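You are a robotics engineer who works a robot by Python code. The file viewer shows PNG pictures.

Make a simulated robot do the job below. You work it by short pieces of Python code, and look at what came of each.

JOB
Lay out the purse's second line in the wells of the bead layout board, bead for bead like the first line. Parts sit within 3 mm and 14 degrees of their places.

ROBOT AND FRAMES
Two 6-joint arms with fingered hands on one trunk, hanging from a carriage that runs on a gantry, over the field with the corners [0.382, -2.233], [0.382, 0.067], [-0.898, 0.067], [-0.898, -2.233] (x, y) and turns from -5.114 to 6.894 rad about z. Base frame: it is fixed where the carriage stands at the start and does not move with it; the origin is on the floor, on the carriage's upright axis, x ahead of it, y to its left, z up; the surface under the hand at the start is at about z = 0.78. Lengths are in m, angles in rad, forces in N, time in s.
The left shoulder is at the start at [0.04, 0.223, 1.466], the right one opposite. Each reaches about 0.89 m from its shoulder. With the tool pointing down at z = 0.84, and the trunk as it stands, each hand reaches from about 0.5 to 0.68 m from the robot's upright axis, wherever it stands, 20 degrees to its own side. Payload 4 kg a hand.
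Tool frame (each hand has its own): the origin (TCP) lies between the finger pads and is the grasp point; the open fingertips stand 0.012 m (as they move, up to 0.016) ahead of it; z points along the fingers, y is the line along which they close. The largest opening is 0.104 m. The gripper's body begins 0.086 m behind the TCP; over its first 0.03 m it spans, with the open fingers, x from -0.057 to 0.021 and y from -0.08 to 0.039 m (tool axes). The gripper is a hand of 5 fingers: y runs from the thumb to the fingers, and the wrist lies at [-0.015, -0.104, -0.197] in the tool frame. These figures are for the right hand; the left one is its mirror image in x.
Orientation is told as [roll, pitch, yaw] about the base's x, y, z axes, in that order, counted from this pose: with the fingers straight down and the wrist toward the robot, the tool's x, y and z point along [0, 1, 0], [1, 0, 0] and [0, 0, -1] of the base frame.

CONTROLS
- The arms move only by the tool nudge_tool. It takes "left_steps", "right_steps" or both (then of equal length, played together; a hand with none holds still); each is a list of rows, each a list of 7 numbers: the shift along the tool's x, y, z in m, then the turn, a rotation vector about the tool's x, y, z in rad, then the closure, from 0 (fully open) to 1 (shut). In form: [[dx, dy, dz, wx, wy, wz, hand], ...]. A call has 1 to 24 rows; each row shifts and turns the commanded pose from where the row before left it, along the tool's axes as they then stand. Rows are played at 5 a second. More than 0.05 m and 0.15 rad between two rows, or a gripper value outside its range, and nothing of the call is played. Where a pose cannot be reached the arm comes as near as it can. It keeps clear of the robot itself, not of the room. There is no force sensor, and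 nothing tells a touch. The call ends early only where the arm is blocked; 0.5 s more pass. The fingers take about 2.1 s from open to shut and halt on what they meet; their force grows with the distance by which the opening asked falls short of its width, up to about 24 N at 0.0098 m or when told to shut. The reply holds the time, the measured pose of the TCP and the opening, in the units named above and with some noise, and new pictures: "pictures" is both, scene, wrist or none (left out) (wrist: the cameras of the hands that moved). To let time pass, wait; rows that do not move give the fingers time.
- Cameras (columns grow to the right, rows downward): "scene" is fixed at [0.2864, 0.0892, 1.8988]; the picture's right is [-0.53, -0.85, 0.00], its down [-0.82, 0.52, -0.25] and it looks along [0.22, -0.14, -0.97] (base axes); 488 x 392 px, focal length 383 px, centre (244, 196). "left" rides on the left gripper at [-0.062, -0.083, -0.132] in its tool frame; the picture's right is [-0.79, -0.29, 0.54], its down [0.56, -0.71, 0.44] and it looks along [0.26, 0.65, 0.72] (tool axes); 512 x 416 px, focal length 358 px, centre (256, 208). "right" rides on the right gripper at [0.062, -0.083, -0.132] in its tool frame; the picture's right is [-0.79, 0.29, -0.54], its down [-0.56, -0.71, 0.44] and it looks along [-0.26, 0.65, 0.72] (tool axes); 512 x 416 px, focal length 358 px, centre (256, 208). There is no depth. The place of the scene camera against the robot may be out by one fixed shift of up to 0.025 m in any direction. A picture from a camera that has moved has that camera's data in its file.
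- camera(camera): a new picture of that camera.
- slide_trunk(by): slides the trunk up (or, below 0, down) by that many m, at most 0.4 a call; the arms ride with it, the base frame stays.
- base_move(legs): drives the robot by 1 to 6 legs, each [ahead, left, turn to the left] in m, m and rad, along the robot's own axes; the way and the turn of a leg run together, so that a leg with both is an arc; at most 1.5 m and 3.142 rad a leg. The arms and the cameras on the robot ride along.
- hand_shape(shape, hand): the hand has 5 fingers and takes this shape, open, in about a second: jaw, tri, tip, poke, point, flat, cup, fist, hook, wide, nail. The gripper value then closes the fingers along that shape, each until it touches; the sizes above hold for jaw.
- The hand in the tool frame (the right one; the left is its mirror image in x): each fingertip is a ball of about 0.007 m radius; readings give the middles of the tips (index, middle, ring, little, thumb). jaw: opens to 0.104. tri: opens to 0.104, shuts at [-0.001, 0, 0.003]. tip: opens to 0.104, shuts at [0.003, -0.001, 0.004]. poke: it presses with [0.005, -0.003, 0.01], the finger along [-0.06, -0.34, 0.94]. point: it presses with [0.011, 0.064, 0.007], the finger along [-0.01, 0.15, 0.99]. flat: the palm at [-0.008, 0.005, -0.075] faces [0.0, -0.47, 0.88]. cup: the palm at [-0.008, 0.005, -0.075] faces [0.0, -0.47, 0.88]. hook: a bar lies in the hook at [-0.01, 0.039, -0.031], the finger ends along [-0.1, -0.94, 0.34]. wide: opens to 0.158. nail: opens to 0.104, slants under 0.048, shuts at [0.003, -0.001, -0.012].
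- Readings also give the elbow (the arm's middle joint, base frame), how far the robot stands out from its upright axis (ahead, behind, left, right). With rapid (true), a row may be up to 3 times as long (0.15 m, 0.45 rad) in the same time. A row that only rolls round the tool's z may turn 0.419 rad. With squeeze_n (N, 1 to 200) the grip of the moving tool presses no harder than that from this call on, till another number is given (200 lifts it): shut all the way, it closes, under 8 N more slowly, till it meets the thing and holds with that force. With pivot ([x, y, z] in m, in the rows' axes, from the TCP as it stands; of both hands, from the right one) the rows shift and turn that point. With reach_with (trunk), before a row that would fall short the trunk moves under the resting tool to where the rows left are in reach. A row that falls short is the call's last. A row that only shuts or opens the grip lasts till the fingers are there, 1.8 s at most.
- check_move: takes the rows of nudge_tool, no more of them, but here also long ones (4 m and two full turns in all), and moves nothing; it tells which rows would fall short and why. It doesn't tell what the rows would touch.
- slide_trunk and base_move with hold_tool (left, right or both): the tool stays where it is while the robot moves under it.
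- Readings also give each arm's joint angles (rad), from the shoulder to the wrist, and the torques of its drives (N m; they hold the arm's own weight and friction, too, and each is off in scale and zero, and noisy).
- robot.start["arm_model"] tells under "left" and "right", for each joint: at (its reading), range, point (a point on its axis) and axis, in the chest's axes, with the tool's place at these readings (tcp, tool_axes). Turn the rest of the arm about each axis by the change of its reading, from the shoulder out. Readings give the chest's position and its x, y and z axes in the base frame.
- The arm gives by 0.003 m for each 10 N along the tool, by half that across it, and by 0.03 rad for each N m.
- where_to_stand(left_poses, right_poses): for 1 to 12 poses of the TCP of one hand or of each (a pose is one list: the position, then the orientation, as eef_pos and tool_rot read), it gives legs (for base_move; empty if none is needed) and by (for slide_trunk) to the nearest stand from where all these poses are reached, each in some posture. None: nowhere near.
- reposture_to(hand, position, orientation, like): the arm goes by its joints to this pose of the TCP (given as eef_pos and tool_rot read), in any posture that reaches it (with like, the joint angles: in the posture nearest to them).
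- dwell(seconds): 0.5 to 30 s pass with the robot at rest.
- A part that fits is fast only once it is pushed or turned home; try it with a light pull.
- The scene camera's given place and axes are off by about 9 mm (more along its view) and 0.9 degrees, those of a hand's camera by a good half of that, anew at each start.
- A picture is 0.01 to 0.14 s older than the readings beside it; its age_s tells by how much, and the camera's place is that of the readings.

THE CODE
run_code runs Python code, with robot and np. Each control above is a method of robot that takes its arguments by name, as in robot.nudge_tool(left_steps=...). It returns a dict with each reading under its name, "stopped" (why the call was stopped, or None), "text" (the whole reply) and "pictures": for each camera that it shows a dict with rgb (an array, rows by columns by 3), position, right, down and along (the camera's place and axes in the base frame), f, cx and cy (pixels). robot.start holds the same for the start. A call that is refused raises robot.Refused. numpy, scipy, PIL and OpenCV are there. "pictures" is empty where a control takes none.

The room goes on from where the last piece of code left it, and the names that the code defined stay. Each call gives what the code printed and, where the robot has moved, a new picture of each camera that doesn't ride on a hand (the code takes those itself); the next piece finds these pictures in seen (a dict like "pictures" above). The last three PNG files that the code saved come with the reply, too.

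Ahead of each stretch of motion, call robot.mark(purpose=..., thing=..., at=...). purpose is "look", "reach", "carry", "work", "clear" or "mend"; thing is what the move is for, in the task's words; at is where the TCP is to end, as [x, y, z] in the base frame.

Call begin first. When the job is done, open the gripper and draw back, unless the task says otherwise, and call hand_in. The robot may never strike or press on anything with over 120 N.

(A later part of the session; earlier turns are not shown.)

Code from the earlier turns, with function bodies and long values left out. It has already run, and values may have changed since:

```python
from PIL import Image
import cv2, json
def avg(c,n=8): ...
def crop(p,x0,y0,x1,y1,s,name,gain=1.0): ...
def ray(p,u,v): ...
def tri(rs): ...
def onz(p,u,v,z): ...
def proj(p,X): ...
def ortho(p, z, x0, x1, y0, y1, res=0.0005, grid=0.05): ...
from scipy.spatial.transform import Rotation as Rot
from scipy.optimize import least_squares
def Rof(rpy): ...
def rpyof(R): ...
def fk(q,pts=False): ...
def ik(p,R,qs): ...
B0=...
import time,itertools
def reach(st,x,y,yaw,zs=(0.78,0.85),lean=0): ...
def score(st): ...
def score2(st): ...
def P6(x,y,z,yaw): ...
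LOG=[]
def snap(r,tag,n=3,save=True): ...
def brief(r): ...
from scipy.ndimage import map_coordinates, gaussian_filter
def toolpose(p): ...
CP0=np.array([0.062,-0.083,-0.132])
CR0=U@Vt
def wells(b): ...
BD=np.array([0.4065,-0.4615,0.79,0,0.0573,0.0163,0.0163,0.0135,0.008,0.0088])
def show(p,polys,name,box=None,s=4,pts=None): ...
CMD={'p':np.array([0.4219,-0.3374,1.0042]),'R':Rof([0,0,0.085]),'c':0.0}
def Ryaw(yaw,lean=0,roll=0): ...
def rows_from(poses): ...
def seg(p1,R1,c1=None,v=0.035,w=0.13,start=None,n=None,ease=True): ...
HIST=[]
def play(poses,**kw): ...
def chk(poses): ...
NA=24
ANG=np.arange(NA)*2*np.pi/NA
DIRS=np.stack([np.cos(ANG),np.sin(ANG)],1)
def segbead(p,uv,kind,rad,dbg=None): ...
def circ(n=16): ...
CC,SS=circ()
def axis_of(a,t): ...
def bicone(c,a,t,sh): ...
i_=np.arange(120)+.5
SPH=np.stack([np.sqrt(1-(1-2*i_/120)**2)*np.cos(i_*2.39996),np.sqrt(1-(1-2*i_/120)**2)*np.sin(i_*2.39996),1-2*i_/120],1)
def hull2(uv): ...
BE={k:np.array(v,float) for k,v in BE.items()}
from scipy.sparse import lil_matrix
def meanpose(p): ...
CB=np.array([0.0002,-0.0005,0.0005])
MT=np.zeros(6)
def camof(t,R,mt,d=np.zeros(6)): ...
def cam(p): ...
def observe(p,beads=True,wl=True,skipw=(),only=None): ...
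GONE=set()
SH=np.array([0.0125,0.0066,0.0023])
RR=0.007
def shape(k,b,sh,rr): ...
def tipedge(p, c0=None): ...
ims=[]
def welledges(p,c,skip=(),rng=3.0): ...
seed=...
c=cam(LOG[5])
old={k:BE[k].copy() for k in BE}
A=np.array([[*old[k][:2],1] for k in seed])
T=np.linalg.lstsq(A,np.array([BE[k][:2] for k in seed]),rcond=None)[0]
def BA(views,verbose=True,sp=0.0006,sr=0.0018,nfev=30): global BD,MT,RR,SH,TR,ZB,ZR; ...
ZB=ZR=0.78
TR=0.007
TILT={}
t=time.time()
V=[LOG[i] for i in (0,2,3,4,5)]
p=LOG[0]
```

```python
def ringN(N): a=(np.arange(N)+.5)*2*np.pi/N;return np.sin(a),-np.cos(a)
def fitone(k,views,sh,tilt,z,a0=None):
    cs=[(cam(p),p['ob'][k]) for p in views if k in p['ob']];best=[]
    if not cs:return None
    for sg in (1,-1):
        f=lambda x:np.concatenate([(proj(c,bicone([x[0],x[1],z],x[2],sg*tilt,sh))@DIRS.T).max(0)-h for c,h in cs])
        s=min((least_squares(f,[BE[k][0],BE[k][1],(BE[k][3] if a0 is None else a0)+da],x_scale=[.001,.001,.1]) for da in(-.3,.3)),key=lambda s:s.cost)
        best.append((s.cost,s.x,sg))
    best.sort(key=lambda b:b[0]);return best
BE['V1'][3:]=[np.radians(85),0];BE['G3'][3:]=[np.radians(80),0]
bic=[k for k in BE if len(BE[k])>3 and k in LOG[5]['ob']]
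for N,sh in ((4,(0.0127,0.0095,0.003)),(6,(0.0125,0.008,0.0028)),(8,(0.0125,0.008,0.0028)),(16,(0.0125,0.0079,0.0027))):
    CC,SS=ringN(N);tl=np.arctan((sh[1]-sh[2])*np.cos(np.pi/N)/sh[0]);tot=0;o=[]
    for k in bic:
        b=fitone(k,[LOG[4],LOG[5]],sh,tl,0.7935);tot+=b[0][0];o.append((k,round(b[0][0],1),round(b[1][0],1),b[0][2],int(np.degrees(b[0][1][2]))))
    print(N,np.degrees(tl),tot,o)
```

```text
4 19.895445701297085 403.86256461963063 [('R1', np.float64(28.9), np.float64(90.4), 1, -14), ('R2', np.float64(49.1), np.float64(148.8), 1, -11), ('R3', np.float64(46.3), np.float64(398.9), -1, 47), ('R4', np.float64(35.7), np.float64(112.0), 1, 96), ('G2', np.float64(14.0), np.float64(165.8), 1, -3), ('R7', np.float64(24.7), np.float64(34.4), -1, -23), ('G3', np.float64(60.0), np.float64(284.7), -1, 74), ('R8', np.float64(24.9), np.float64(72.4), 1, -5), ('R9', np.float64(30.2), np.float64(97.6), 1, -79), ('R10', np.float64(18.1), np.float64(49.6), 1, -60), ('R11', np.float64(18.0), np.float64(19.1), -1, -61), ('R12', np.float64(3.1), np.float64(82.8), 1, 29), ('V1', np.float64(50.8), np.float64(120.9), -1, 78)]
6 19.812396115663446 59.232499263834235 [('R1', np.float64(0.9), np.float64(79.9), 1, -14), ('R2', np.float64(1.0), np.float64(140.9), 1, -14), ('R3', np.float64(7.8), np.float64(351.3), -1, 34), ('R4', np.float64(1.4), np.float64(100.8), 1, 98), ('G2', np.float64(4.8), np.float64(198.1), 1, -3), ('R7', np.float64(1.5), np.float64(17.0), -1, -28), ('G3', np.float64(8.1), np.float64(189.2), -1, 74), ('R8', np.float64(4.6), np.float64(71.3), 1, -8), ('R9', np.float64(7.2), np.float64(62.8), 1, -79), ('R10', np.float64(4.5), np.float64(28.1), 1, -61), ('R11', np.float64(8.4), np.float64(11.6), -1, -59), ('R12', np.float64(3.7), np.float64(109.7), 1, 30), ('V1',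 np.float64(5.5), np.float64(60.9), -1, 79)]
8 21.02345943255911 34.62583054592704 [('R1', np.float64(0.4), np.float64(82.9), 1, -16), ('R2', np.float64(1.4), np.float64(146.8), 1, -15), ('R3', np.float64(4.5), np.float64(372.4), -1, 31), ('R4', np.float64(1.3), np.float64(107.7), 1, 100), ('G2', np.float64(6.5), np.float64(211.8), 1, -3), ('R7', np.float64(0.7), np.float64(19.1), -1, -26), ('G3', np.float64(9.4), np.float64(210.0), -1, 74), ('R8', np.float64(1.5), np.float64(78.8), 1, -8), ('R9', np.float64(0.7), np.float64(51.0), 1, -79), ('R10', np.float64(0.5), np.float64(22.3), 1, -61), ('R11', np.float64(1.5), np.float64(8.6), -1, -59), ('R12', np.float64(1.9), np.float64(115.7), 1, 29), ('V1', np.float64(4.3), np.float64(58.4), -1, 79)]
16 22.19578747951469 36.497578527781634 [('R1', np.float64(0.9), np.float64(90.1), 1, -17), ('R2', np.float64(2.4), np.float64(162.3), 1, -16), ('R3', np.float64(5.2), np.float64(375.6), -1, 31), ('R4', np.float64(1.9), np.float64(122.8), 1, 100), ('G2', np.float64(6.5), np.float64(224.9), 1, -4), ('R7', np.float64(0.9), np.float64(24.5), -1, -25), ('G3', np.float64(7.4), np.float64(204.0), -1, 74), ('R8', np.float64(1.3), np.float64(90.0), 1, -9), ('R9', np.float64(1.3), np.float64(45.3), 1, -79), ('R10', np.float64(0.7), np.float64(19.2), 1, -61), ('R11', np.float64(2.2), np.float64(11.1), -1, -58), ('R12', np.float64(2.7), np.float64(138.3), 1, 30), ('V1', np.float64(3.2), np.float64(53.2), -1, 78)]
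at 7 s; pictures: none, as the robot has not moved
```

```python
_c8,_s8=ringN(8)
def bicone(c,a,t,sh):
    L,rq,re=sh;d=axis_of(a,t);e1=np.array([-np.sin(a),np.cos(a),0]);e2=np.cross(d,e1);ring=np.outer(_c8,e1)+np.outer(_s8,e2)
    return np.asarray(c)+np.vstack([ring*rq,ring*re+L*d,ring*re-L*d])
CC,SS=circ();SH=np.array([0.0125,0.008,0.0028]);TL=np.radians(21)
def reinit(ks,views):
    for k in ks:
        b=fitone(k,views,SH,TL,ZB)
        if b is None:continue
        BE[k]=np.array([b[0][1][0],b[0][1][1],ZB,b[0][1][2],b[0][2]*TL]);TILT[k]=b[0][2]*TL
reinit(bic+['R5'],V)
for p in V:observe(p)
BA(V,nfev=60)
def lsb():
    for k,b in BE.items():
        if k not in GONE:print(k,b[:3],np.degrees(b[3:]).round(1),sum(k in p['ob'] for p in V))
lsb()
for p in V:print(p['d']*1000)
```

```text
cost 37.73918367251165 1583 nfev 10
MT [-3.333   0.7367  0.1093 -2.6759  1.5084  0.3212] [1.3178 1.6532 2.1038 3.4668 3.742  5.8684]
BD [ 0.4061 -0.4595  0.7993  0.0079  0.056   0.016   0.016   0.0134  0.0078  0.0085] [2.4049 1.4992 4.0953 6.1948 0.441  0.1376 0.1396 0.2629 0.1508 0.1159]
SH [0.0126 0.0078 0.0026] 0.006583101492110312 ZB 0.7940592885263633 0.7935197342804475 2.880350855568398 TR 0.006927688229547233
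G1 [ 0.5056 -0.0023  0.78  ] [40.  0.] 0
R1 [ 0.5077 -0.0515  0.7941] [-17.2  21.1] 1
R2 [ 0.514  -0.0877  0.794 ] [-15.5  21. ] 2
R3 [ 0.5201 -0.1239  0.7941] [ 30.6 -20.8] 2
R4 [ 0.5262 -0.1602  0.7941] [100.3  21.1] 4
G2 [ 0.5327 -0.1965  0.794 ] [-4.  20.3] 5
R5 [ 0.5388 -0.2327  0.7941] [61.4 21. ] 4
R6 [ 0.4693 -0.0051  0.78  ] [20.  0.] 0
R7 [ 0.4766 -0.0943  0.7941] [-26.3 -21.3] 1
G3 [ 0.489  -0.1666  0.794 ] [ 75.3 -22. ] 2
R8 [ 0.4452 -0.1369  0.7941] [-8.5 21.1] 1
R9 [ 0.4515 -0.1728  0.7941] [-79.4  20.7] 2
G4 [ 0.4096 -0.1339  0.78  ] [-5.  0.] 0
R10 [ 0.4142 -0.1792  0.7941] [-61.1  20.8] 1
R11 [ 0.4203 -0.2155  0.7941] [-59.8 -20.7] 2
R12 [ 0.4264 -0.2516  0.7941] [29.8 21.1] 5
K1 [ 0.4701 -0.0585  0.7935] [] 1
K2 [ 0.4283 -0.0115  0.78  ] [] 0
K3 [ 0.4392 -0.1012  0.7935] [] 1
K4 [ 0.4636 -0.2453  0.7935] [] 5
W1 [ 0.5075 -0.2362  0.78  ] [] 0
W2 [ 0.3953 -0.0564  0.78  ] [] 0
B1 [ 0.4343 -0.0504  0.78  ] [] 0
B2 [ 0.4576 -0.2089  0.7935] [] 5
V1 [ 0.4952 -0.2026  0.794 ] [ 79.4 -22.4] 5
V2 [ 0.3894 -0.0186  0.78  ] [20.  0.] 0
[ 0.0667 -0.1607  0.1317 -0.2831  0.0241 -0.1219]
[ 0.1771  0.4632 -0.3959  1.0645 -0.2999 -0.3566]
[-0.0948 -0.7982  0.5607 -0.5784 -0.4752 -0.4748]
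[-0.2841  0.2174 -0.2398  0.1228  0.3021  0.3126]
[ 0.2407  0.0548  0.0996 -0.0191 -0.1007  0.1287]
at 7 s; pictures: none, as the robot has not moved
```

```python
PM=np.array([0.003,-0.0007,0.0036])
def pinchframe(v):
    y=np.array(v)/np.linalg.norm(v);x=np.cross(y,[0,0,1.]);x/=np.linalg.norm(x);return np.stack([x,y,np.cross(x,y)],1)
PF=pinchframe([0.0058,0.028,0.0018])
def tool_for(c,yaw,lean=0,roll=0):
    R=Ryaw(yaw,lean,roll)@PF.T
    return np.array(c,float)-R@PM-CB,R
def UP(h):return np.array([0,0,h])
robot.mark(purpose='reach',thing='black bead',at=[float(v) for v in tool_for(BE['K4']+UP(0.002),52)[0]])
a=seg(*tool_for(BE['K4']+UP(0.024),52),v=0.02)
r=play(a);p=snap(r,'K4 hover');V.append(p);observe(p,wl=False);p['tip']=tipedge(p)[0];print(list(p['ob']))
def overlay(p,name='a.png',box=(0,0,330,416),s=3,extra=(),beads=True,wl=False):
    c=cam(p);polys=list(extra)
    if beads:polys+=[hull2(proj(c,shape(k,b,SH,RR))) for k,b in BE.items() if k not in GONE and (b[:3]-c['position'])@c['along']>0.05]
    if wl:polys+=[proj(c,Q) for Q in wells(BD).values()]
    c0=camof(np.zeros(3),np.eye(3),MT)
    for j in(0,4):polys.append(hull2(proj(c0,np.array(p['r']['right_fingertips'][j])+SPH*0.007)))
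    q=dict(p);q['rgb']=255*(p['rgb']/255)**0.75
    return show(q,polys,name,box,s,p.get('tip'))
overlay(p);
```

```text
t 8.2 stop None cmd [ 0.4658 -0.2468  0.8206] err mm [ 0.4 -0.2  0.6] rot [-3. -4. -2.] w 0.0269 tips [0.0062, 0.0194, 0.0047] [0.0001, -0.0198, 0.0034] cz 1.3616
['R1', 'R2', 'R3', 'R4', 'G2', 'R5', 'R7', 'G3', 'R8', 'R9', 'G4', 'R10', 'R11', 'R12', 'K1', 'K3', 'K4', 'B1', 'B2', 'V1']
at 8 s; pictures: scene, v6.png, a.png
```

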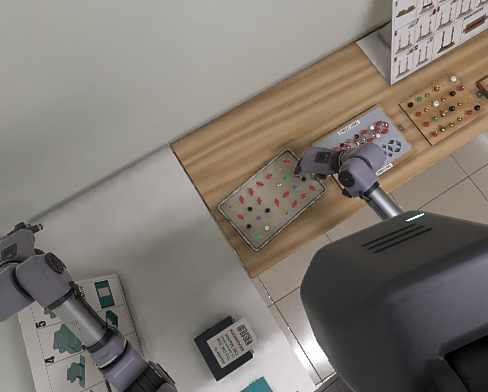

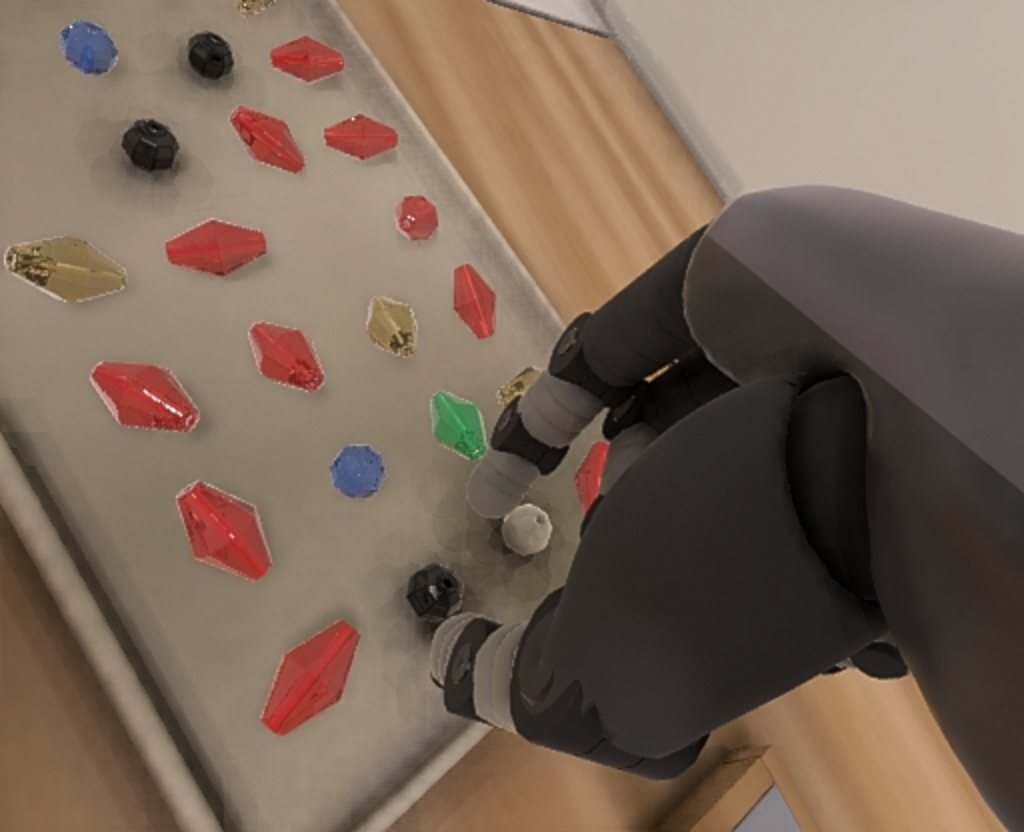

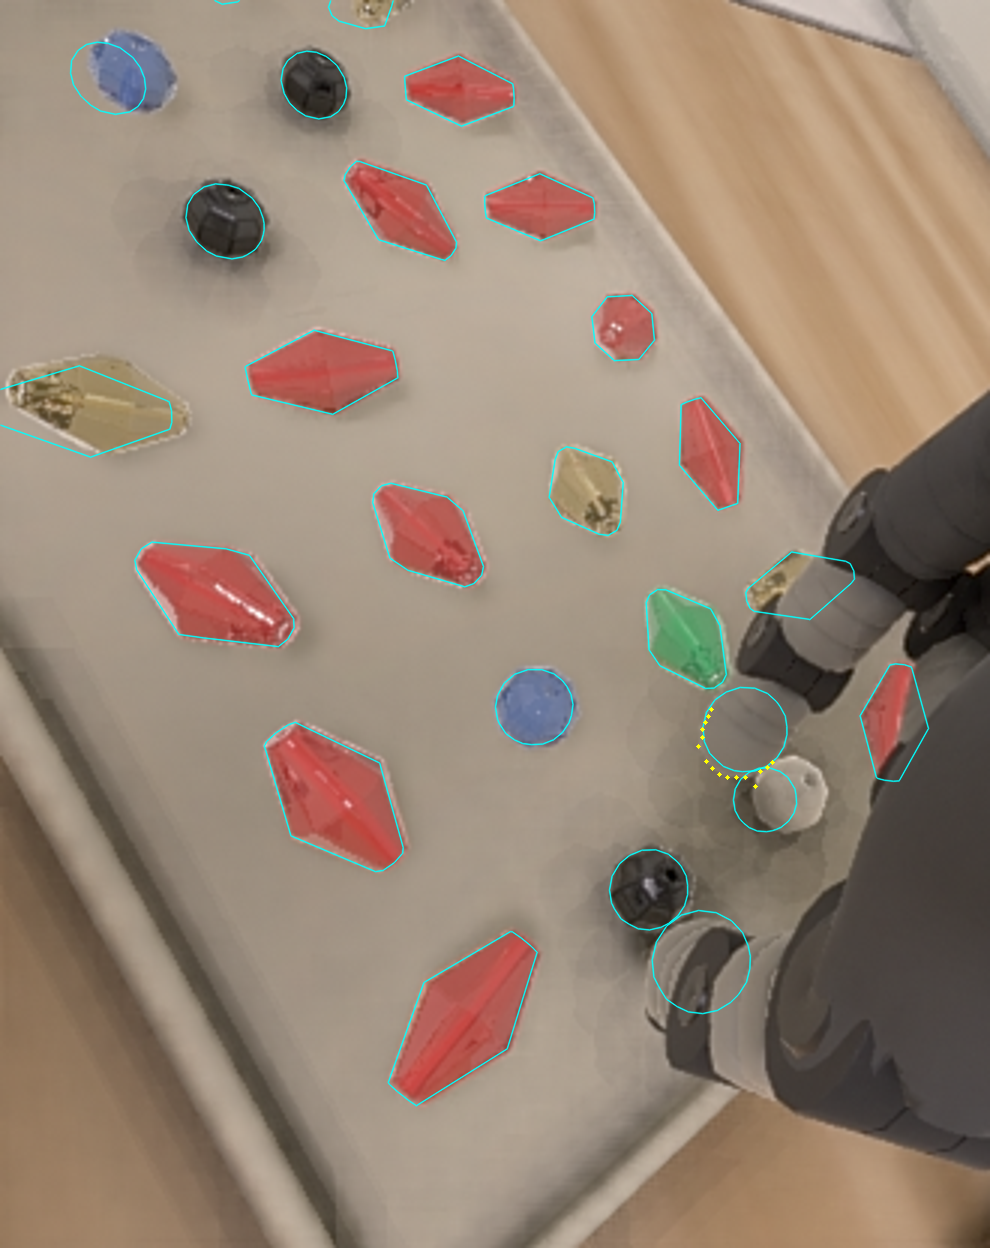

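```python
HP=np.array([(462,490),(486,420),(516,378),(546,328),(696,208),(800,172),(1024,215),(1024,832),(880,700),(690,790),(560,760),(436,725),(424,650),(448,607),(490,607),(528,615),(552,575),(574,520),(596,440),(575,440),(545,495),(505,528),(472,518)])/2
def handmask(p):
    m=np.zeros((416,512),np.uint8)
    if p['r']['right_width']>0.035:return m
    cv2.fillPoly(m,[HP.astype(np.int32)],1);c0=camof(np.zeros(3),np.eye(3),MT)
    for j in(0,4):cv2.fillPoly(m,[hull2(proj(c0,np.array(p['r']['right_fingertips'][j])+SPH*0.0085)).astype(np.int32)],1)
    return cv2.dilate(m,np.ones((3,3),np.uint8))
def observe(p,beads=True,wl=True,skipw=(),only=None):
    c=cam(p);p['ob']={};p['we']=[];m=handmask(p)
    if beads:
      for k,b in BE.items():
        if k in GONE or (only and k not in only):continue
        z=(b[:3]-c['position'])@c['along']
        if z<0.05:continue
        uv=proj(c,shape(k,b,SH,RR));H=hull2(uv)
        if (H[:,0]<1).any() or (H[:,1]<1).any() or (H[:,0]>510).any() or (H[:,1]>414).any():continue
        mm=np.zeros_like(m);cv2.fillPoly(mm,[H.astype(np.int32)],1)
        if (mm*m).sum()>0.02*mm.sum():continue
        cen=proj(c,b[:3]);h=segbead(p,cen,k[0],np.linalg.norm(H-cen,axis=1).max()*(1 if len(b)>3 else 1.3))
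        if h is not None:p['ob'][k]=(h@DIRS.T).max(0);p.setdefault('h',{})[k]=h
    if wl:p['we']=[w for w in welledges(p,c,skipw) if not m[int(w[2][1]),int(w[2][0])]]
def reseat(k,z,p):
    c=cam(p);BE[k][:3]=onz(c,*proj(c,BE[k][:3]),z)
c=cam(LOG[6]);BE['W1'][:3]=onz(c,527/2,529/2,ZR);BE['B1'][:3]=onz(c,88/2,46/2,ZR);BE['G4'][:3]=onz(c,66/2,268/2,ZB)
for k in('G1','R6'):reseat(k,ZB,LOG[5])
A=np.array([[*old[k][:2],1] for k in TILT]);T=np.linalg.lstsq(A,np.array([BE[k][:2] for k in TILT]),rcond=None)[0]
for k in('K2','W2','V2','G1','R6'):BE[k][:3]=[*(np.r_[old[k][:2],1]@T),ZR]
observe(LOG[6],wl=False);print(list(LOG[6]['ob']));reinit(['G4'],V)
BA(V,nfev=40);lsb()
for p in V:print(p['d']*1000)
```

```text
['R1', 'R2', 'R3', 'R4', 'R7', 'G3', 'R8', 'R9', 'R10', 'R11', 'R12', 'K1', 'K3', 'B1', 'B2']
cost 51.85499561983036 1966 nfev 15
MT [-3.4556  1.2491  0.4134 -2.6104  2.3009  0.837 ] [1.1933 1.3353 1.7635 2.9547 3.4849 5.641 ]
BD [ 0.4064 -0.4592  0.7991  0.0072  0.0559  0.016   0.016   0.0134  0.0078  0.0085] [2.1582 1.4125 3.7947 5.9326 0.4333 0.1353 0.1375 0.2619 0.1502 0.1151]
SH [0.0125 0.0078 0.0026] 0.006643988990569837 ZB 0.7943436783258605 0.79350145494856 2.184904114602217 TR 0.00689929372599816
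G1 [ 0.5009 -0.0168  0.7935] [40.  0.] 0
R1 [ 0.5081 -0.0516  0.7944] [-16.5  21. ] 2
R2 [ 0.5143 -0.0878  0.7943] [-15.6  21. ] 3
R3 [ 0.5205 -0.1239  0.7944] [ 30.  -20.6] 3
R4 [ 0.5264 -0.1602  0.7944] [100.1  21.2] 5
G2 [ 0.5329 -0.1965  0.7943] [-4.  20.2] 5
R5 [ 0.539  -0.2326  0.7943] [61.4 21. ] 4
R6 [ 0.464  -0.0226  0.7935] [20.  0.] 0
R7 [ 0.477  -0.0944  0.7943] [-26.4 -21.5] 2
G3 [ 0.4892 -0.1667  0.7943] [ 74.9 -22.2] 3
R8 [ 0.4456 -0.1369  0.7943] [-8.5 21.1] 2
R9 [ 0.4519 -0.1729  0.7943] [-79.7  20.8] 3
G4 [ 0.4078 -0.1428  0.7941] [-5.  0.] 0
R10 [ 0.4146 -0.1792  0.7943] [-61.1  21. ] 2
R11 [ 0.4207 -0.2155  0.7943] [-59.  -20.7] 3
R12 [ 0.4268 -0.2514  0.7944] [29.9 21. ] 6
K1 [ 0.4707 -0.0584  0.7935] [] 2
K2 [ 0.4262 -0.0284  0.7935] [] 0
K3 [ 0.4396 -0.1011  0.7935] [] 2
K4 [ 0.464  -0.2451  0.7935] [] 5
W1 [ 0.5022 -0.2389  0.7935] [] 0
W2 [ 0.3951 -0.0707  0.7935] [] 0
B1 [ 0.4334 -0.0644  0.7935] [] 1
B2 [ 0.4581 -0.2088  0.7935] [] 6
V1 [ 0.4954 -0.2025  0.7943] [ 79.3 -22.4] 5
V2 [ 0.3893 -0.0351  0.7935] [20.  0.] 0
[ 0.0689 -0.11    0.096  -0.2254  0.0887 -0.1368]
[ 0.1941  0.4741 -0.4502  0.9805 -0.2378 -0.3172]
[-0.0982 -0.7403  0.5858 -0.5068 -0.4142 -0.5053]
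[-0.2541  0.199  -0.1768  0.2128  0.0883  0.4562]
[ 0.3058 -0.0618  0.2551  0.2537 -0.6551  0.479 ]
[-0.0955  0.0828 -0.1823 -0.4072  0.6401 -0.4771]
at 8 s; pictures: none, as the robot has not moved
```

```python
a=seg(*tool_for(BE['K4']+UP(0.008),52),n=1);a+=seg(*tool_for(BE['K4']+UP(0.002),52),n=1,start=a[-1])
r=play(a);p=snap(r,'K4 down',save=False);observe(p,wl=False);print(r['right_joint torques'],LOG[6]['r']['right_joint torques'])
overlay(p,box=(140,180,340,380),s=6);
```

```text
t 9.0 stop None cmd [ 0.4662 -0.2467  0.7986] err mm [-0.5 -0.9  0.2] rot [-3. -3. -3.] w 0.0269 tips [0.0062, 0.0194, 0.0047] [0.0001, -0.0198, 0.0034] cz 1.3616
[7.07, 5.18, 0.88, 8.1, -0.42, 0.77, 0.1] [8.15, 5.22, 0.69, 7.96, -0.29, 0.8, 0.02]
at 9 s; pictures: scene, a.png
```

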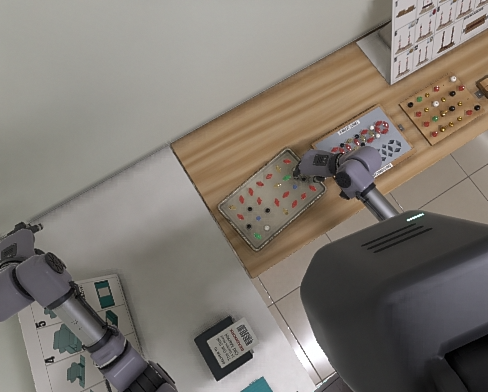

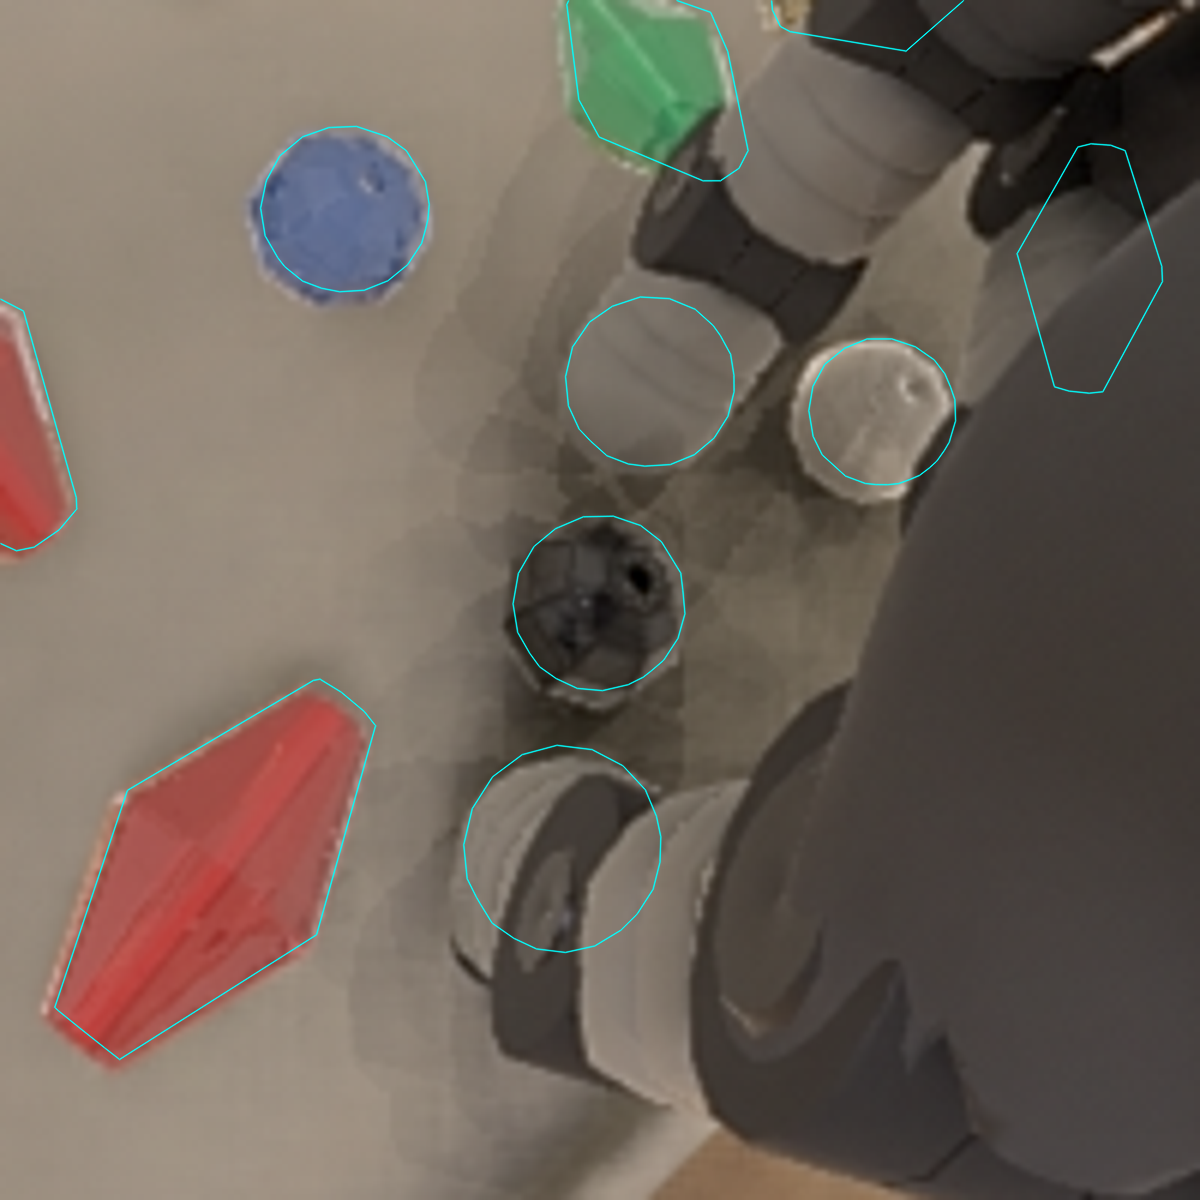

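```python
def hold(c): return [(CMD['p'].copy(),CMD['R'].copy(),c)]
V.append(LOG[-1])
r=play(hold(1.0),squeeze_n=3);p1=snap(r,'K4 shut',save=False);print(r['right_joint torques'])
overlay(p1,'a.png',box=(170,210,310,350),s=7);
robot.mark(purpose='carry',thing='black bead',at=[0.424,-0.405,0.81])
a=seg(CMD['p']+UP(0.008),CMD['R'],n=1);a+=seg(CMD['p']+UP(0.035),CMD['R'],n=2,start=a[-1])
r=play(a);p=snap(r,'K4 lift',save=False);GONE.add('K4')
overlay(p,'b.png',box=(170,210,310,350),s=7);
```

```text
t 10.5 stop None cmd [ 0.4662 -0.2467  0.7986] err mm [-0.3 -0.9  0.7] rot [-3. -3. -3.] w 0.008 tips [0.0058, 0.0086, 0.0043] [0.0002, -0.0117, 0.003] cz 1.3617
[7.04, 4.86, 0.97, 7.11, -0.38, 0.52, -0.01]
t 11.6 stop None cmd [ 0.4662 -0.2467  0.8336] err mm [ 1.3 -0.6  1.4] rot [-4.  0. -2.] w 0.0001 tips [0.0065, 0.0048, 0.0047] [-0.0001, -0.0078, 0.0026] cz 1.3616
at 12 s; pictures: scene, a.png, b.png
```

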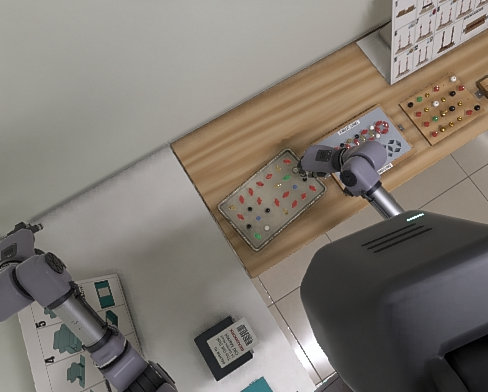

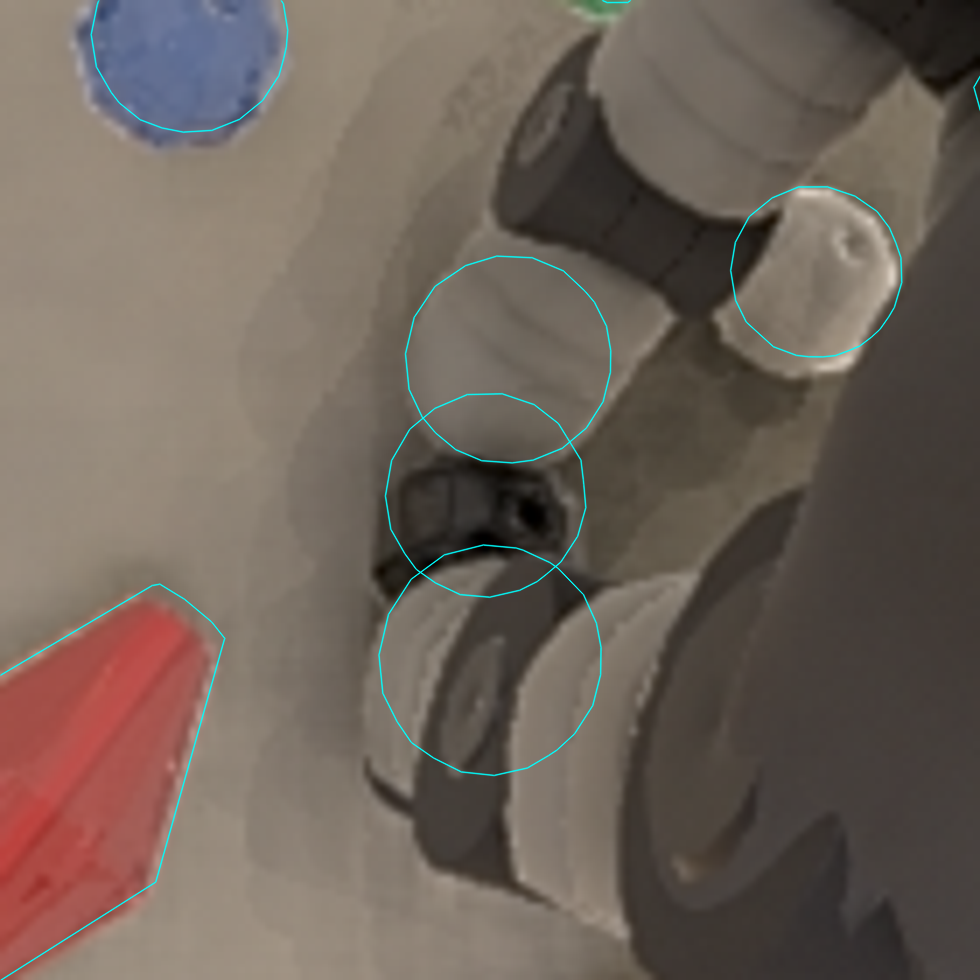

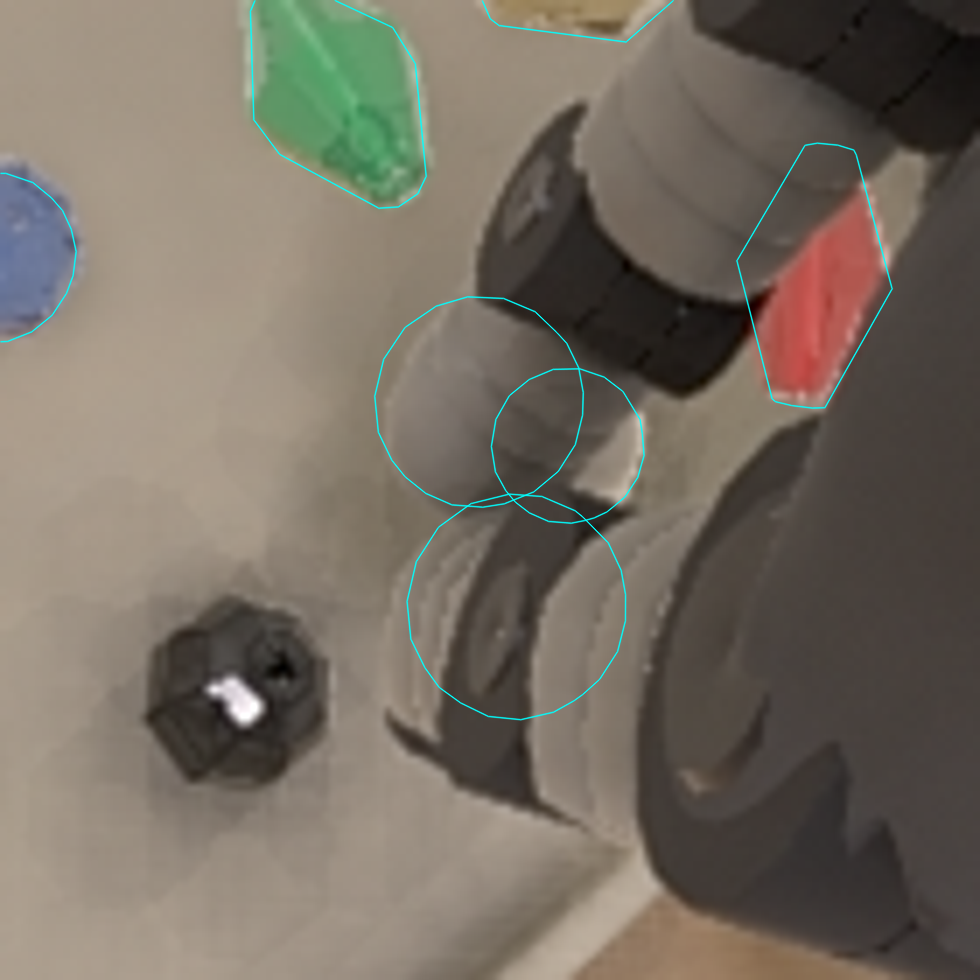

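```python
GONE.discard('K4')
p=LOG[9];observe(p,wl=False);print(list(p['ob']));p['ob'].pop('K4',None);V.append(p)
for i in (0,1,2,3,7,8,9):LOG[i]['tip']=tipedge(LOG[i])[0]
LOG[7]['ob'].pop('K4',None)
ims=[]
for i in (1,2,4,5,6,7,8,9):
    p=LOG[i];e,uv,rad=tipedge(p);q=dict(p);q['rgb']=255*(p['rgb']/255)**0.7
    ims.append(show(q,[uv+rad*np.stack(circ(32),1)],None,(int(uv[0])-24,int(uv[1])-24,int(uv[0])+24,int(uv[1])+24),8,e))
Image.fromarray(np.vstack([np.hstack(ims[:4]),np.hstack(ims[4:])])).save('a.png')
for i in (0,1,2,3,7,8,9):LOG[i]['tip']=None
BA(V)
for p in V:print(p['tag'],p['d']*1000)
p=LOG[9];c=cam(p);h=segbead(p,(170+238/7,210+695/7),'K',17);s=(h@DIRS.T).max(0)
f=lambda x:(proj(c,np.array([x[0],x[1],ZR])+SPH*x[2])@DIRS.T).max(0)-s
x=least_squares(f,[*BE['K4'][:2],0.007],x_scale=0.001).x;print(x,BE['K4'],'shift in pinch axes',Ryaw(52).T@np.r_[x[:2]-BE['K4'][:2],0]*1000)
ims=[]
for i in (7,8,9):
    q=dict(LOG[i]);q['rgb']=255*(q['rgb']/255)**0.55;ims.append(show(q,[],None,(185,215,285,350),5))
Image.fromarray(np.hstack(ims)).save('b.png')
```

```text
['R1', 'R2', 'R3', 'R4', 'R7', 'G3', 'R8', 'R9', 'R10', 'R11', 'R12', 'K1', 'K3', 'K4', 'B1', 'B2', 'V1']
cost 73.19521126095911 2675 nfev 13
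MT [-3.589   1.4401  0.4718 -2.1353  3.0248  0.9805] [1.1082 1.1844 1.5975 2.5786 3.2029 5.4156]
BD [ 0.4065 -0.4591  0.7988  0.007   0.056   0.016   0.016   0.0134  0.0078  0.0085] [2.0248 1.3796 3.6655 5.6871 0.4308 0.1344 0.1368 0.2616 0.1501 0.1148]
SH [0.0125 0.0078 0.0027] 0.006706603291921169 ZB 0.7938871428893426 0.7930496015290894 1.8509262823481833 TR 0.0068957396400874385
start [ 0.0762 -0.1429  0.1164 -0.3483  0.0414 -0.0757]
base [ 0.2129  0.4308 -0.3875  0.9422 -0.3353 -0.2917]
trunk [-0.1018 -0.7333  0.5855 -0.4933 -0.4024 -0.4227]
a1 [-0.2881  0.2334 -0.1743  0.2688  0.1094  0.6584]
a2 [ 0.2483 -0.0031  0.2233  0.3587 -0.6734  0.806 ]
K4 hover [-0.1915  0.1226 -0.2653 -0.3004  0.5746 -0.1475]
K4 down [ 0.4914  0.4792  0.3789  0.2322  0.7328 -0.2469]
K4 lift [-0.2997 -0.5646 -0.2981 -0.4178 -0.5191 -0.6882]
[ 0.4623 -0.2475  0.0066] [ 0.4642 -0.245   0.793 ] shift in pinch axes [-0.0584 -3.1291  0.    ]
at 12 s; pictures: a.png, b.png
```

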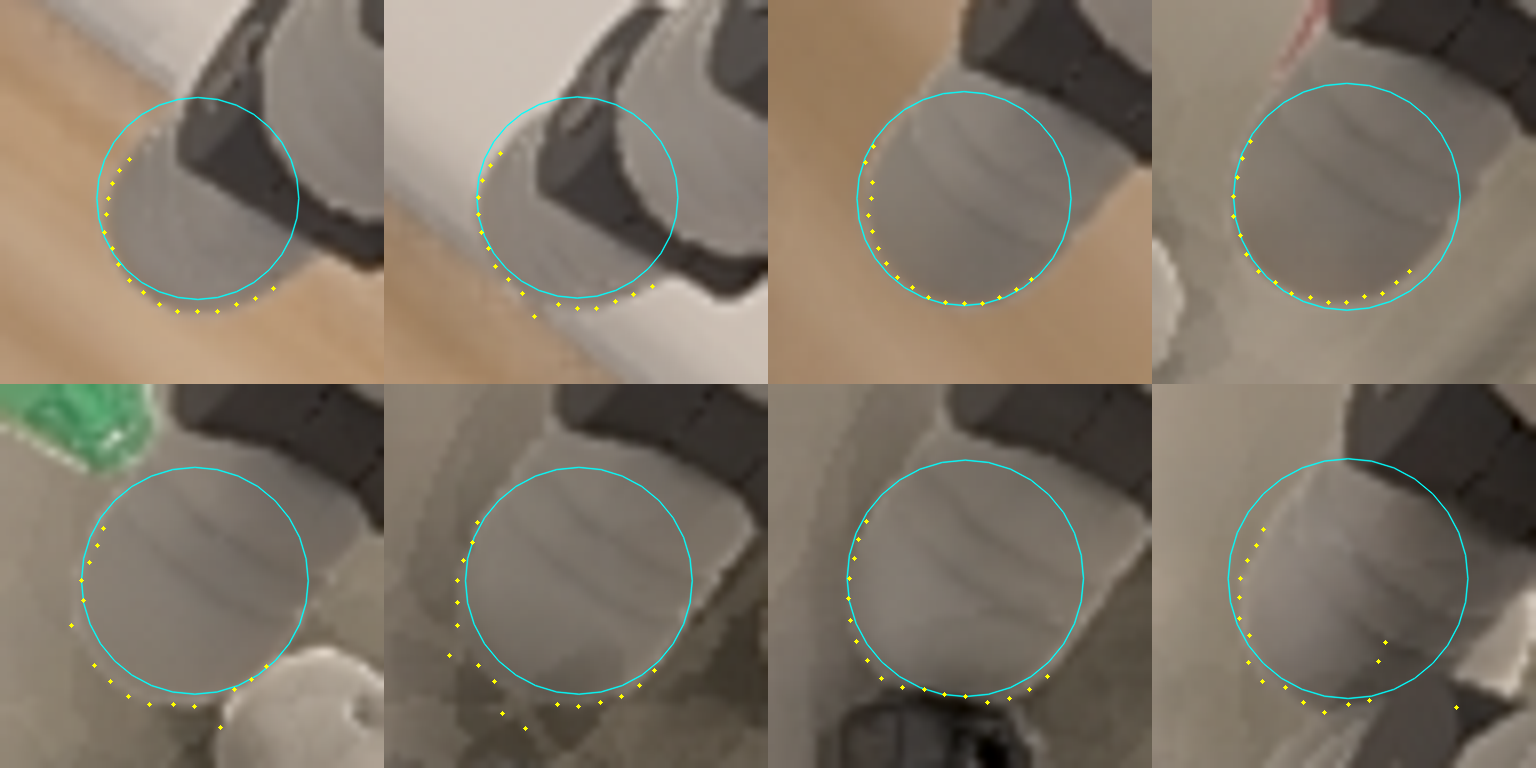

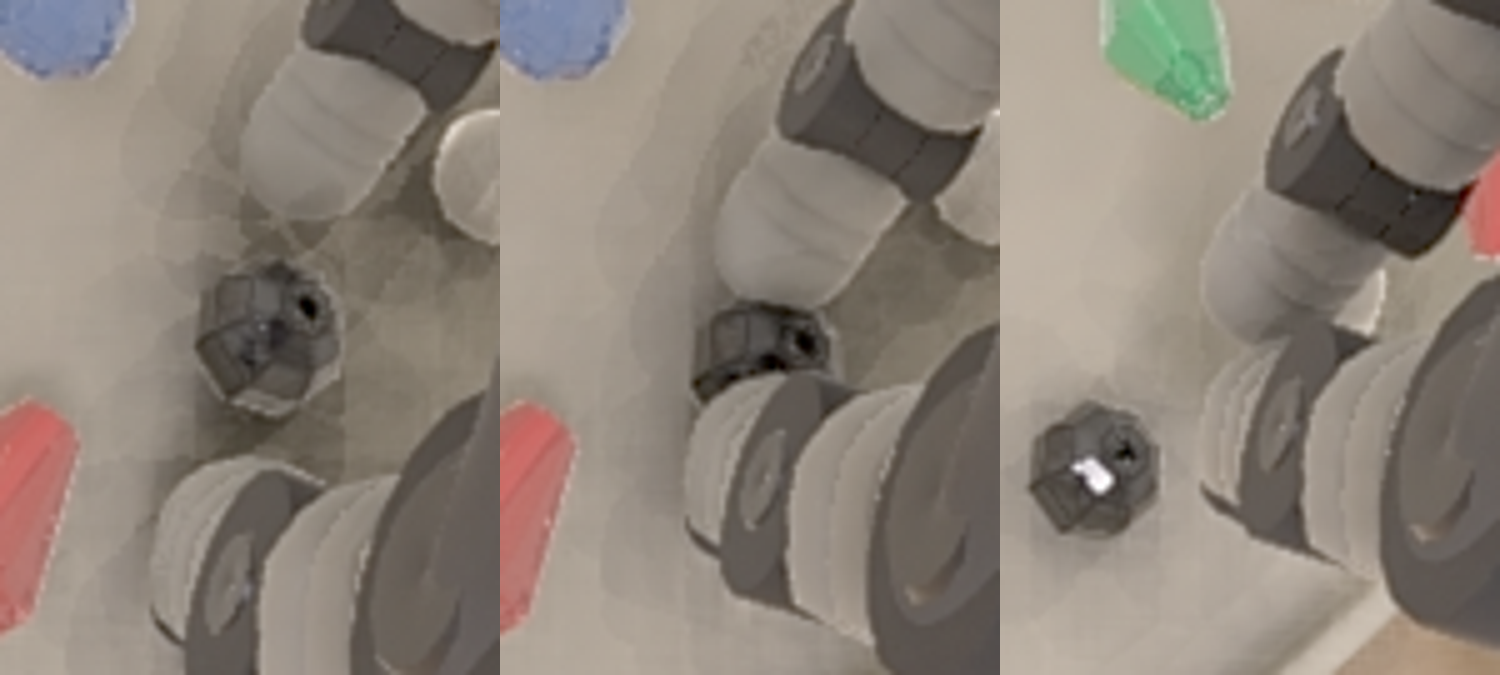

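```python
print([np.round(h[2]*1000,1) for h in HIST])
c0=camof(np.zeros(3),np.eye(3),MT)
for i in (7,8):
    p=LOG[i];t,R=meanpose(p);c=cam(p)
    for nm,X in (('old',BE['K4']),('new',np.r_[x[:2],ZR])):print(i,nm,R.T@(X-t),proj(c,X))
for uv in [(185+270/5,215+337/5),(185+267/5,215+374/5)]:
    o,d=ray(c0,*uv)
    for z in (0.004,0.006,0.008,0.010,0.012,0.014):
        X=o+d*(z-o[2])/d[2];print(uv,X,[round(np.linalg.norm(X-np.array(LOG[8]['r']['right_fingertips'][j]))*1000,1) for j in(0,4)])
# profile the cost along the view direction
import copy
def savestate():return copy.deepcopy((MT,BD,SH,RR,ZB,ZR,TR,BE,[p.get('d') for p in LOG]))
def loadstate(s):
    global MT,BD,SH,RR,ZB,ZR,TR,BE
    MT,BD,SH,RR,ZB,ZR,TR,BE,ds=copy.deepcopy(s)
    for p,d in zip(LOG,ds):
        if d is not None:p['d']=d
ST=savestate();FOC=357.8
def camof(t,R,mt,d=np.zeros(6)):
    R=Rot.from_rotvec(d[3:]).as_matrix()@R;t=t+d[:3]
    C=R@Rot.from_rotvec(mt[3:]).as_matrix()@CR0
    return {'position':t+R@(CP0+mt[:3]),'right':C[:,0],'down':C[:,1],'along':C[:,2],'f':FOC,'cx':256.,'cy':208.}
for FOC in (345,352,357.8,364,371):
    loadstate(ST);s=BA(V,False,nfev=15);print(FOC,round(s.cost,1),MT*1000,ZR,BD[2],BD[4],TR,BE['K4'])
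FOC=357.8;loadstate(ST)
```

```text
[array([ 1.1, -0.7, -0.3]), array([-0.4, -0.5,  1.7]), array([ 0.4, -0.2,  0.6]), array([-0.5, -0.9,  0.2]), array([-0.3, -0.9,  0.7]), array([ 1.3, -0.6,  1.4])]
7 old [0.0031 0.     0.0061] [238.7641 282.0069]
7 new [ 0.0025 -0.003   0.0059] [238.1284 288.2197]
8 old [ 0.0032 -0.      0.0064] [239.0575 280.6743]
8 new [ 0.0025 -0.0031  0.0061] [238.4268 286.8585]
(239.0, 282.4) [ 0.0039 -0.0022  0.004 ] [np.float64(11.0), np.float64(10.2)]
(239.0, 282.4) [ 0.0031 -0.001   0.006 ] [np.float64(10.2), np.float64(11.4)]
(239.0, 282.4) [0.0023 0.0001 0.008 ] [np.float64(9.9), np.float64(13.0)]
(239.0, 282.4) [0.0015 0.0013 0.01  ] [np.float64(10.2), np.float64(14.8)]
(239.0, 282.4) [0.0007 0.0025 0.012 ] [np.float64(11.1), np.float64(16.8)]
(239.0, 282.4) [-0.0001  0.0036  0.014 ] [np.float64(12.4), np.float64(18.9)]
(238.4, 289.8) [ 0.0029 -0.0056  0.004 ] [np.float64(14.5), np.float64(6.8)]
(238.4, 289.8) [ 0.0021 -0.0045  0.006 ] [np.float64(13.7), np.float64(8.1)]
(238.4, 289.8) [ 0.0013 -0.0033  0.008 ] [np.float64(13.3), np.float64(9.8)]
(238.4, 289.8) [ 0.0004 -0.0022  0.01  ] [np.float64(13.3), np.float64(11.8)]
(238.4, 289.8) [-0.0004 -0.0011  0.012 ] [np.float64(13.8), np.float64(13.9)]
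(238.4, 289.8) [-0.0012  0.      0.014 ] [np.float64(14.7), np.float64(16.1)]
345 90.4 [-2.3268  4.9429  3.9582 -4.8393 -3.7685 14.0369] 0.7923904195053625 0.7979025013493017 0.05718572239787204 0.006867883058594465 [ 0.464  -0.2447  0.7924]
352 76.4 [-3.0204  3.003   2.0776 -3.394  -0.0003  6.8164] 0.7927028199825161 0.7983549436759524 0.05651031538903412 0.006885128899428222 [ 0.4641 -0.2449  0.7927]
357.8 73.2 [-3.589   1.4401  0.4718 -2.1352  3.0248  0.9805] 0.7930492809125897 0.7988217933400423 0.0559582728813898 0.006895759475070748 [ 0.4642 -0.245   0.793 ]
364 77.7 [-4.0485 -0.2622 -1.4408 -0.4998  5.9767 -4.5846] 0.7936133631912096 0.7999782613875412 0.05532268857527422 0.0069063599158571635 [ 0.4641 -0.2451  0.7936]
371 155.1 [-4.3003 -2.3409 -2.793  -0.462   7.7545 -9.4705] 0.7932425208854758 0.776817979694999 0.057447378689753505 0.007036489685160254 [ 0.4645 -0.2453  0.7932]
at 12 s; pictures: none, as the robot has not moved
```

```python
BE['K4'][:2]=x[:2]
for p in V:p['ob'].pop('K4',None)
robot.mark(purpose='mend',thing='black bead',at=[float(v) for v in tool_for(BE['K4']+UP(-0.003),52)[0]])
o,d=ray(c0,*proj(c0,PM+[0,0,0.002]));RAY=d/d[2]
def deeper(cen,yaw,dz):
    t,R=tool_for(cen,yaw);return t+R@RAY*dz,R
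t,R=deeper(BE['K4']+UP(0.002),52,0.002)
a=hold(0.77)+[(t+UP(0.02),R,0.77),(t+UP(0.007),R,0.77),(t,R,0.77)]
r=play(a);print(r['right_joint torques']);p=snap(r,'K4 d2',save=False)
t,R=deeper(BE['K4']+UP(0.002),52,0.0045)
r=play([(t,R,0.77)]);print(r['right_joint torques']);p=snap(r,'K4 d45',save=False)
ims=[]
for i in (7,-2,-1):
    q=dict(LOG[i]);q['rgb']=255*(q['rgb']/255)**0.7;ims.append(show(q,[],None,(185,215,285,350),5))
Image.fromarray(np.hstack(ims)).save('b.png')
```

```text
t 13.6 stop None cmd [ 0.466  -0.2488  0.7962] err mm [-0.4 -1.6  0.7] rot [-3. -3. -2.] w 0.0217 tips [0.0066, 0.0185, 0.0035] [-0.0003, -0.0202, 0.0029] cz 1.3617
[6.53, 4.37, 0.85, 7.11, -0.49, 0.68, -0.04]
t 14.1 stop None cmd [ 0.4678 -0.2485  0.7938] err mm [ 0.4 -1.2  4. ] rot [-5. -1. -3.] w 0.0236 tips [0.0066, 0.0185, 0.0035] [0.0006, -0.0205, 0.003] cz 1.3618
[6.52, 4.37, 0.74, 4.77, -0.57, 0.58, -0.12]
at 14 s; pictures: scene, b.png
```

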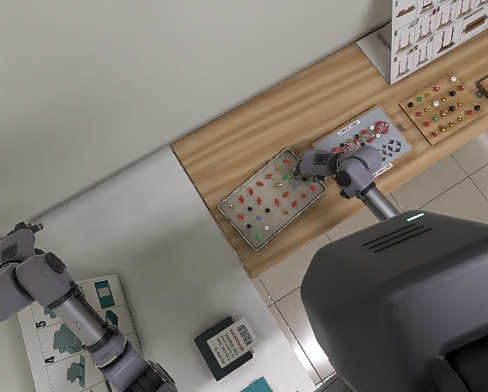

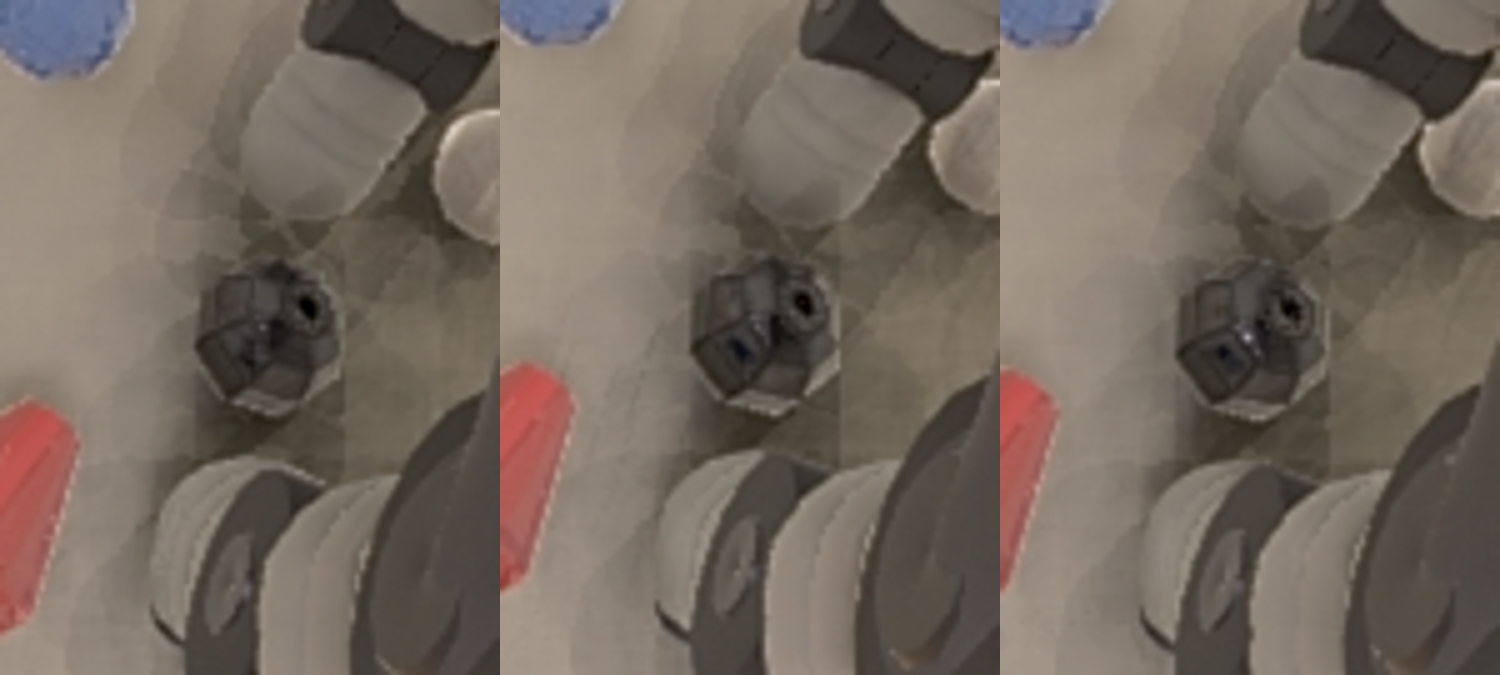

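```python
q=dict(LOG[-1]);q['rgb']=255*(q['rgb']/255)**0.6
show(q,[],'a.png',(130,230,380,416),5)
rows=[]
for z in (0.788,0.80):
    rows.append(np.hstack([ortho(cam(LOG[i]),z,0.39,0.51,-0.295,-0.225,0.0002,0.02) for i in (0,3,4,5)]))
Image.fromarray(np.vstack(rows)).save('b.png')
t,R=meanpose(LOG[-1]);print([t+R@np.array(LOG[-1]['r']['right_fingertips'][j]) for j in(0,4)])
S2=avg('scene',10);q=dict(S2);q['rgb']=255*(q['rgb']/255)**0.7;show(q,[],'c.png',(280,150,340,210),16);
```

```text
[array([ 0.4779, -0.2325,  0.7939]), array([ 0.452 , -0.2623,  0.792 ])]
at 14 s; pictures: a.png, b.png, c.png
```

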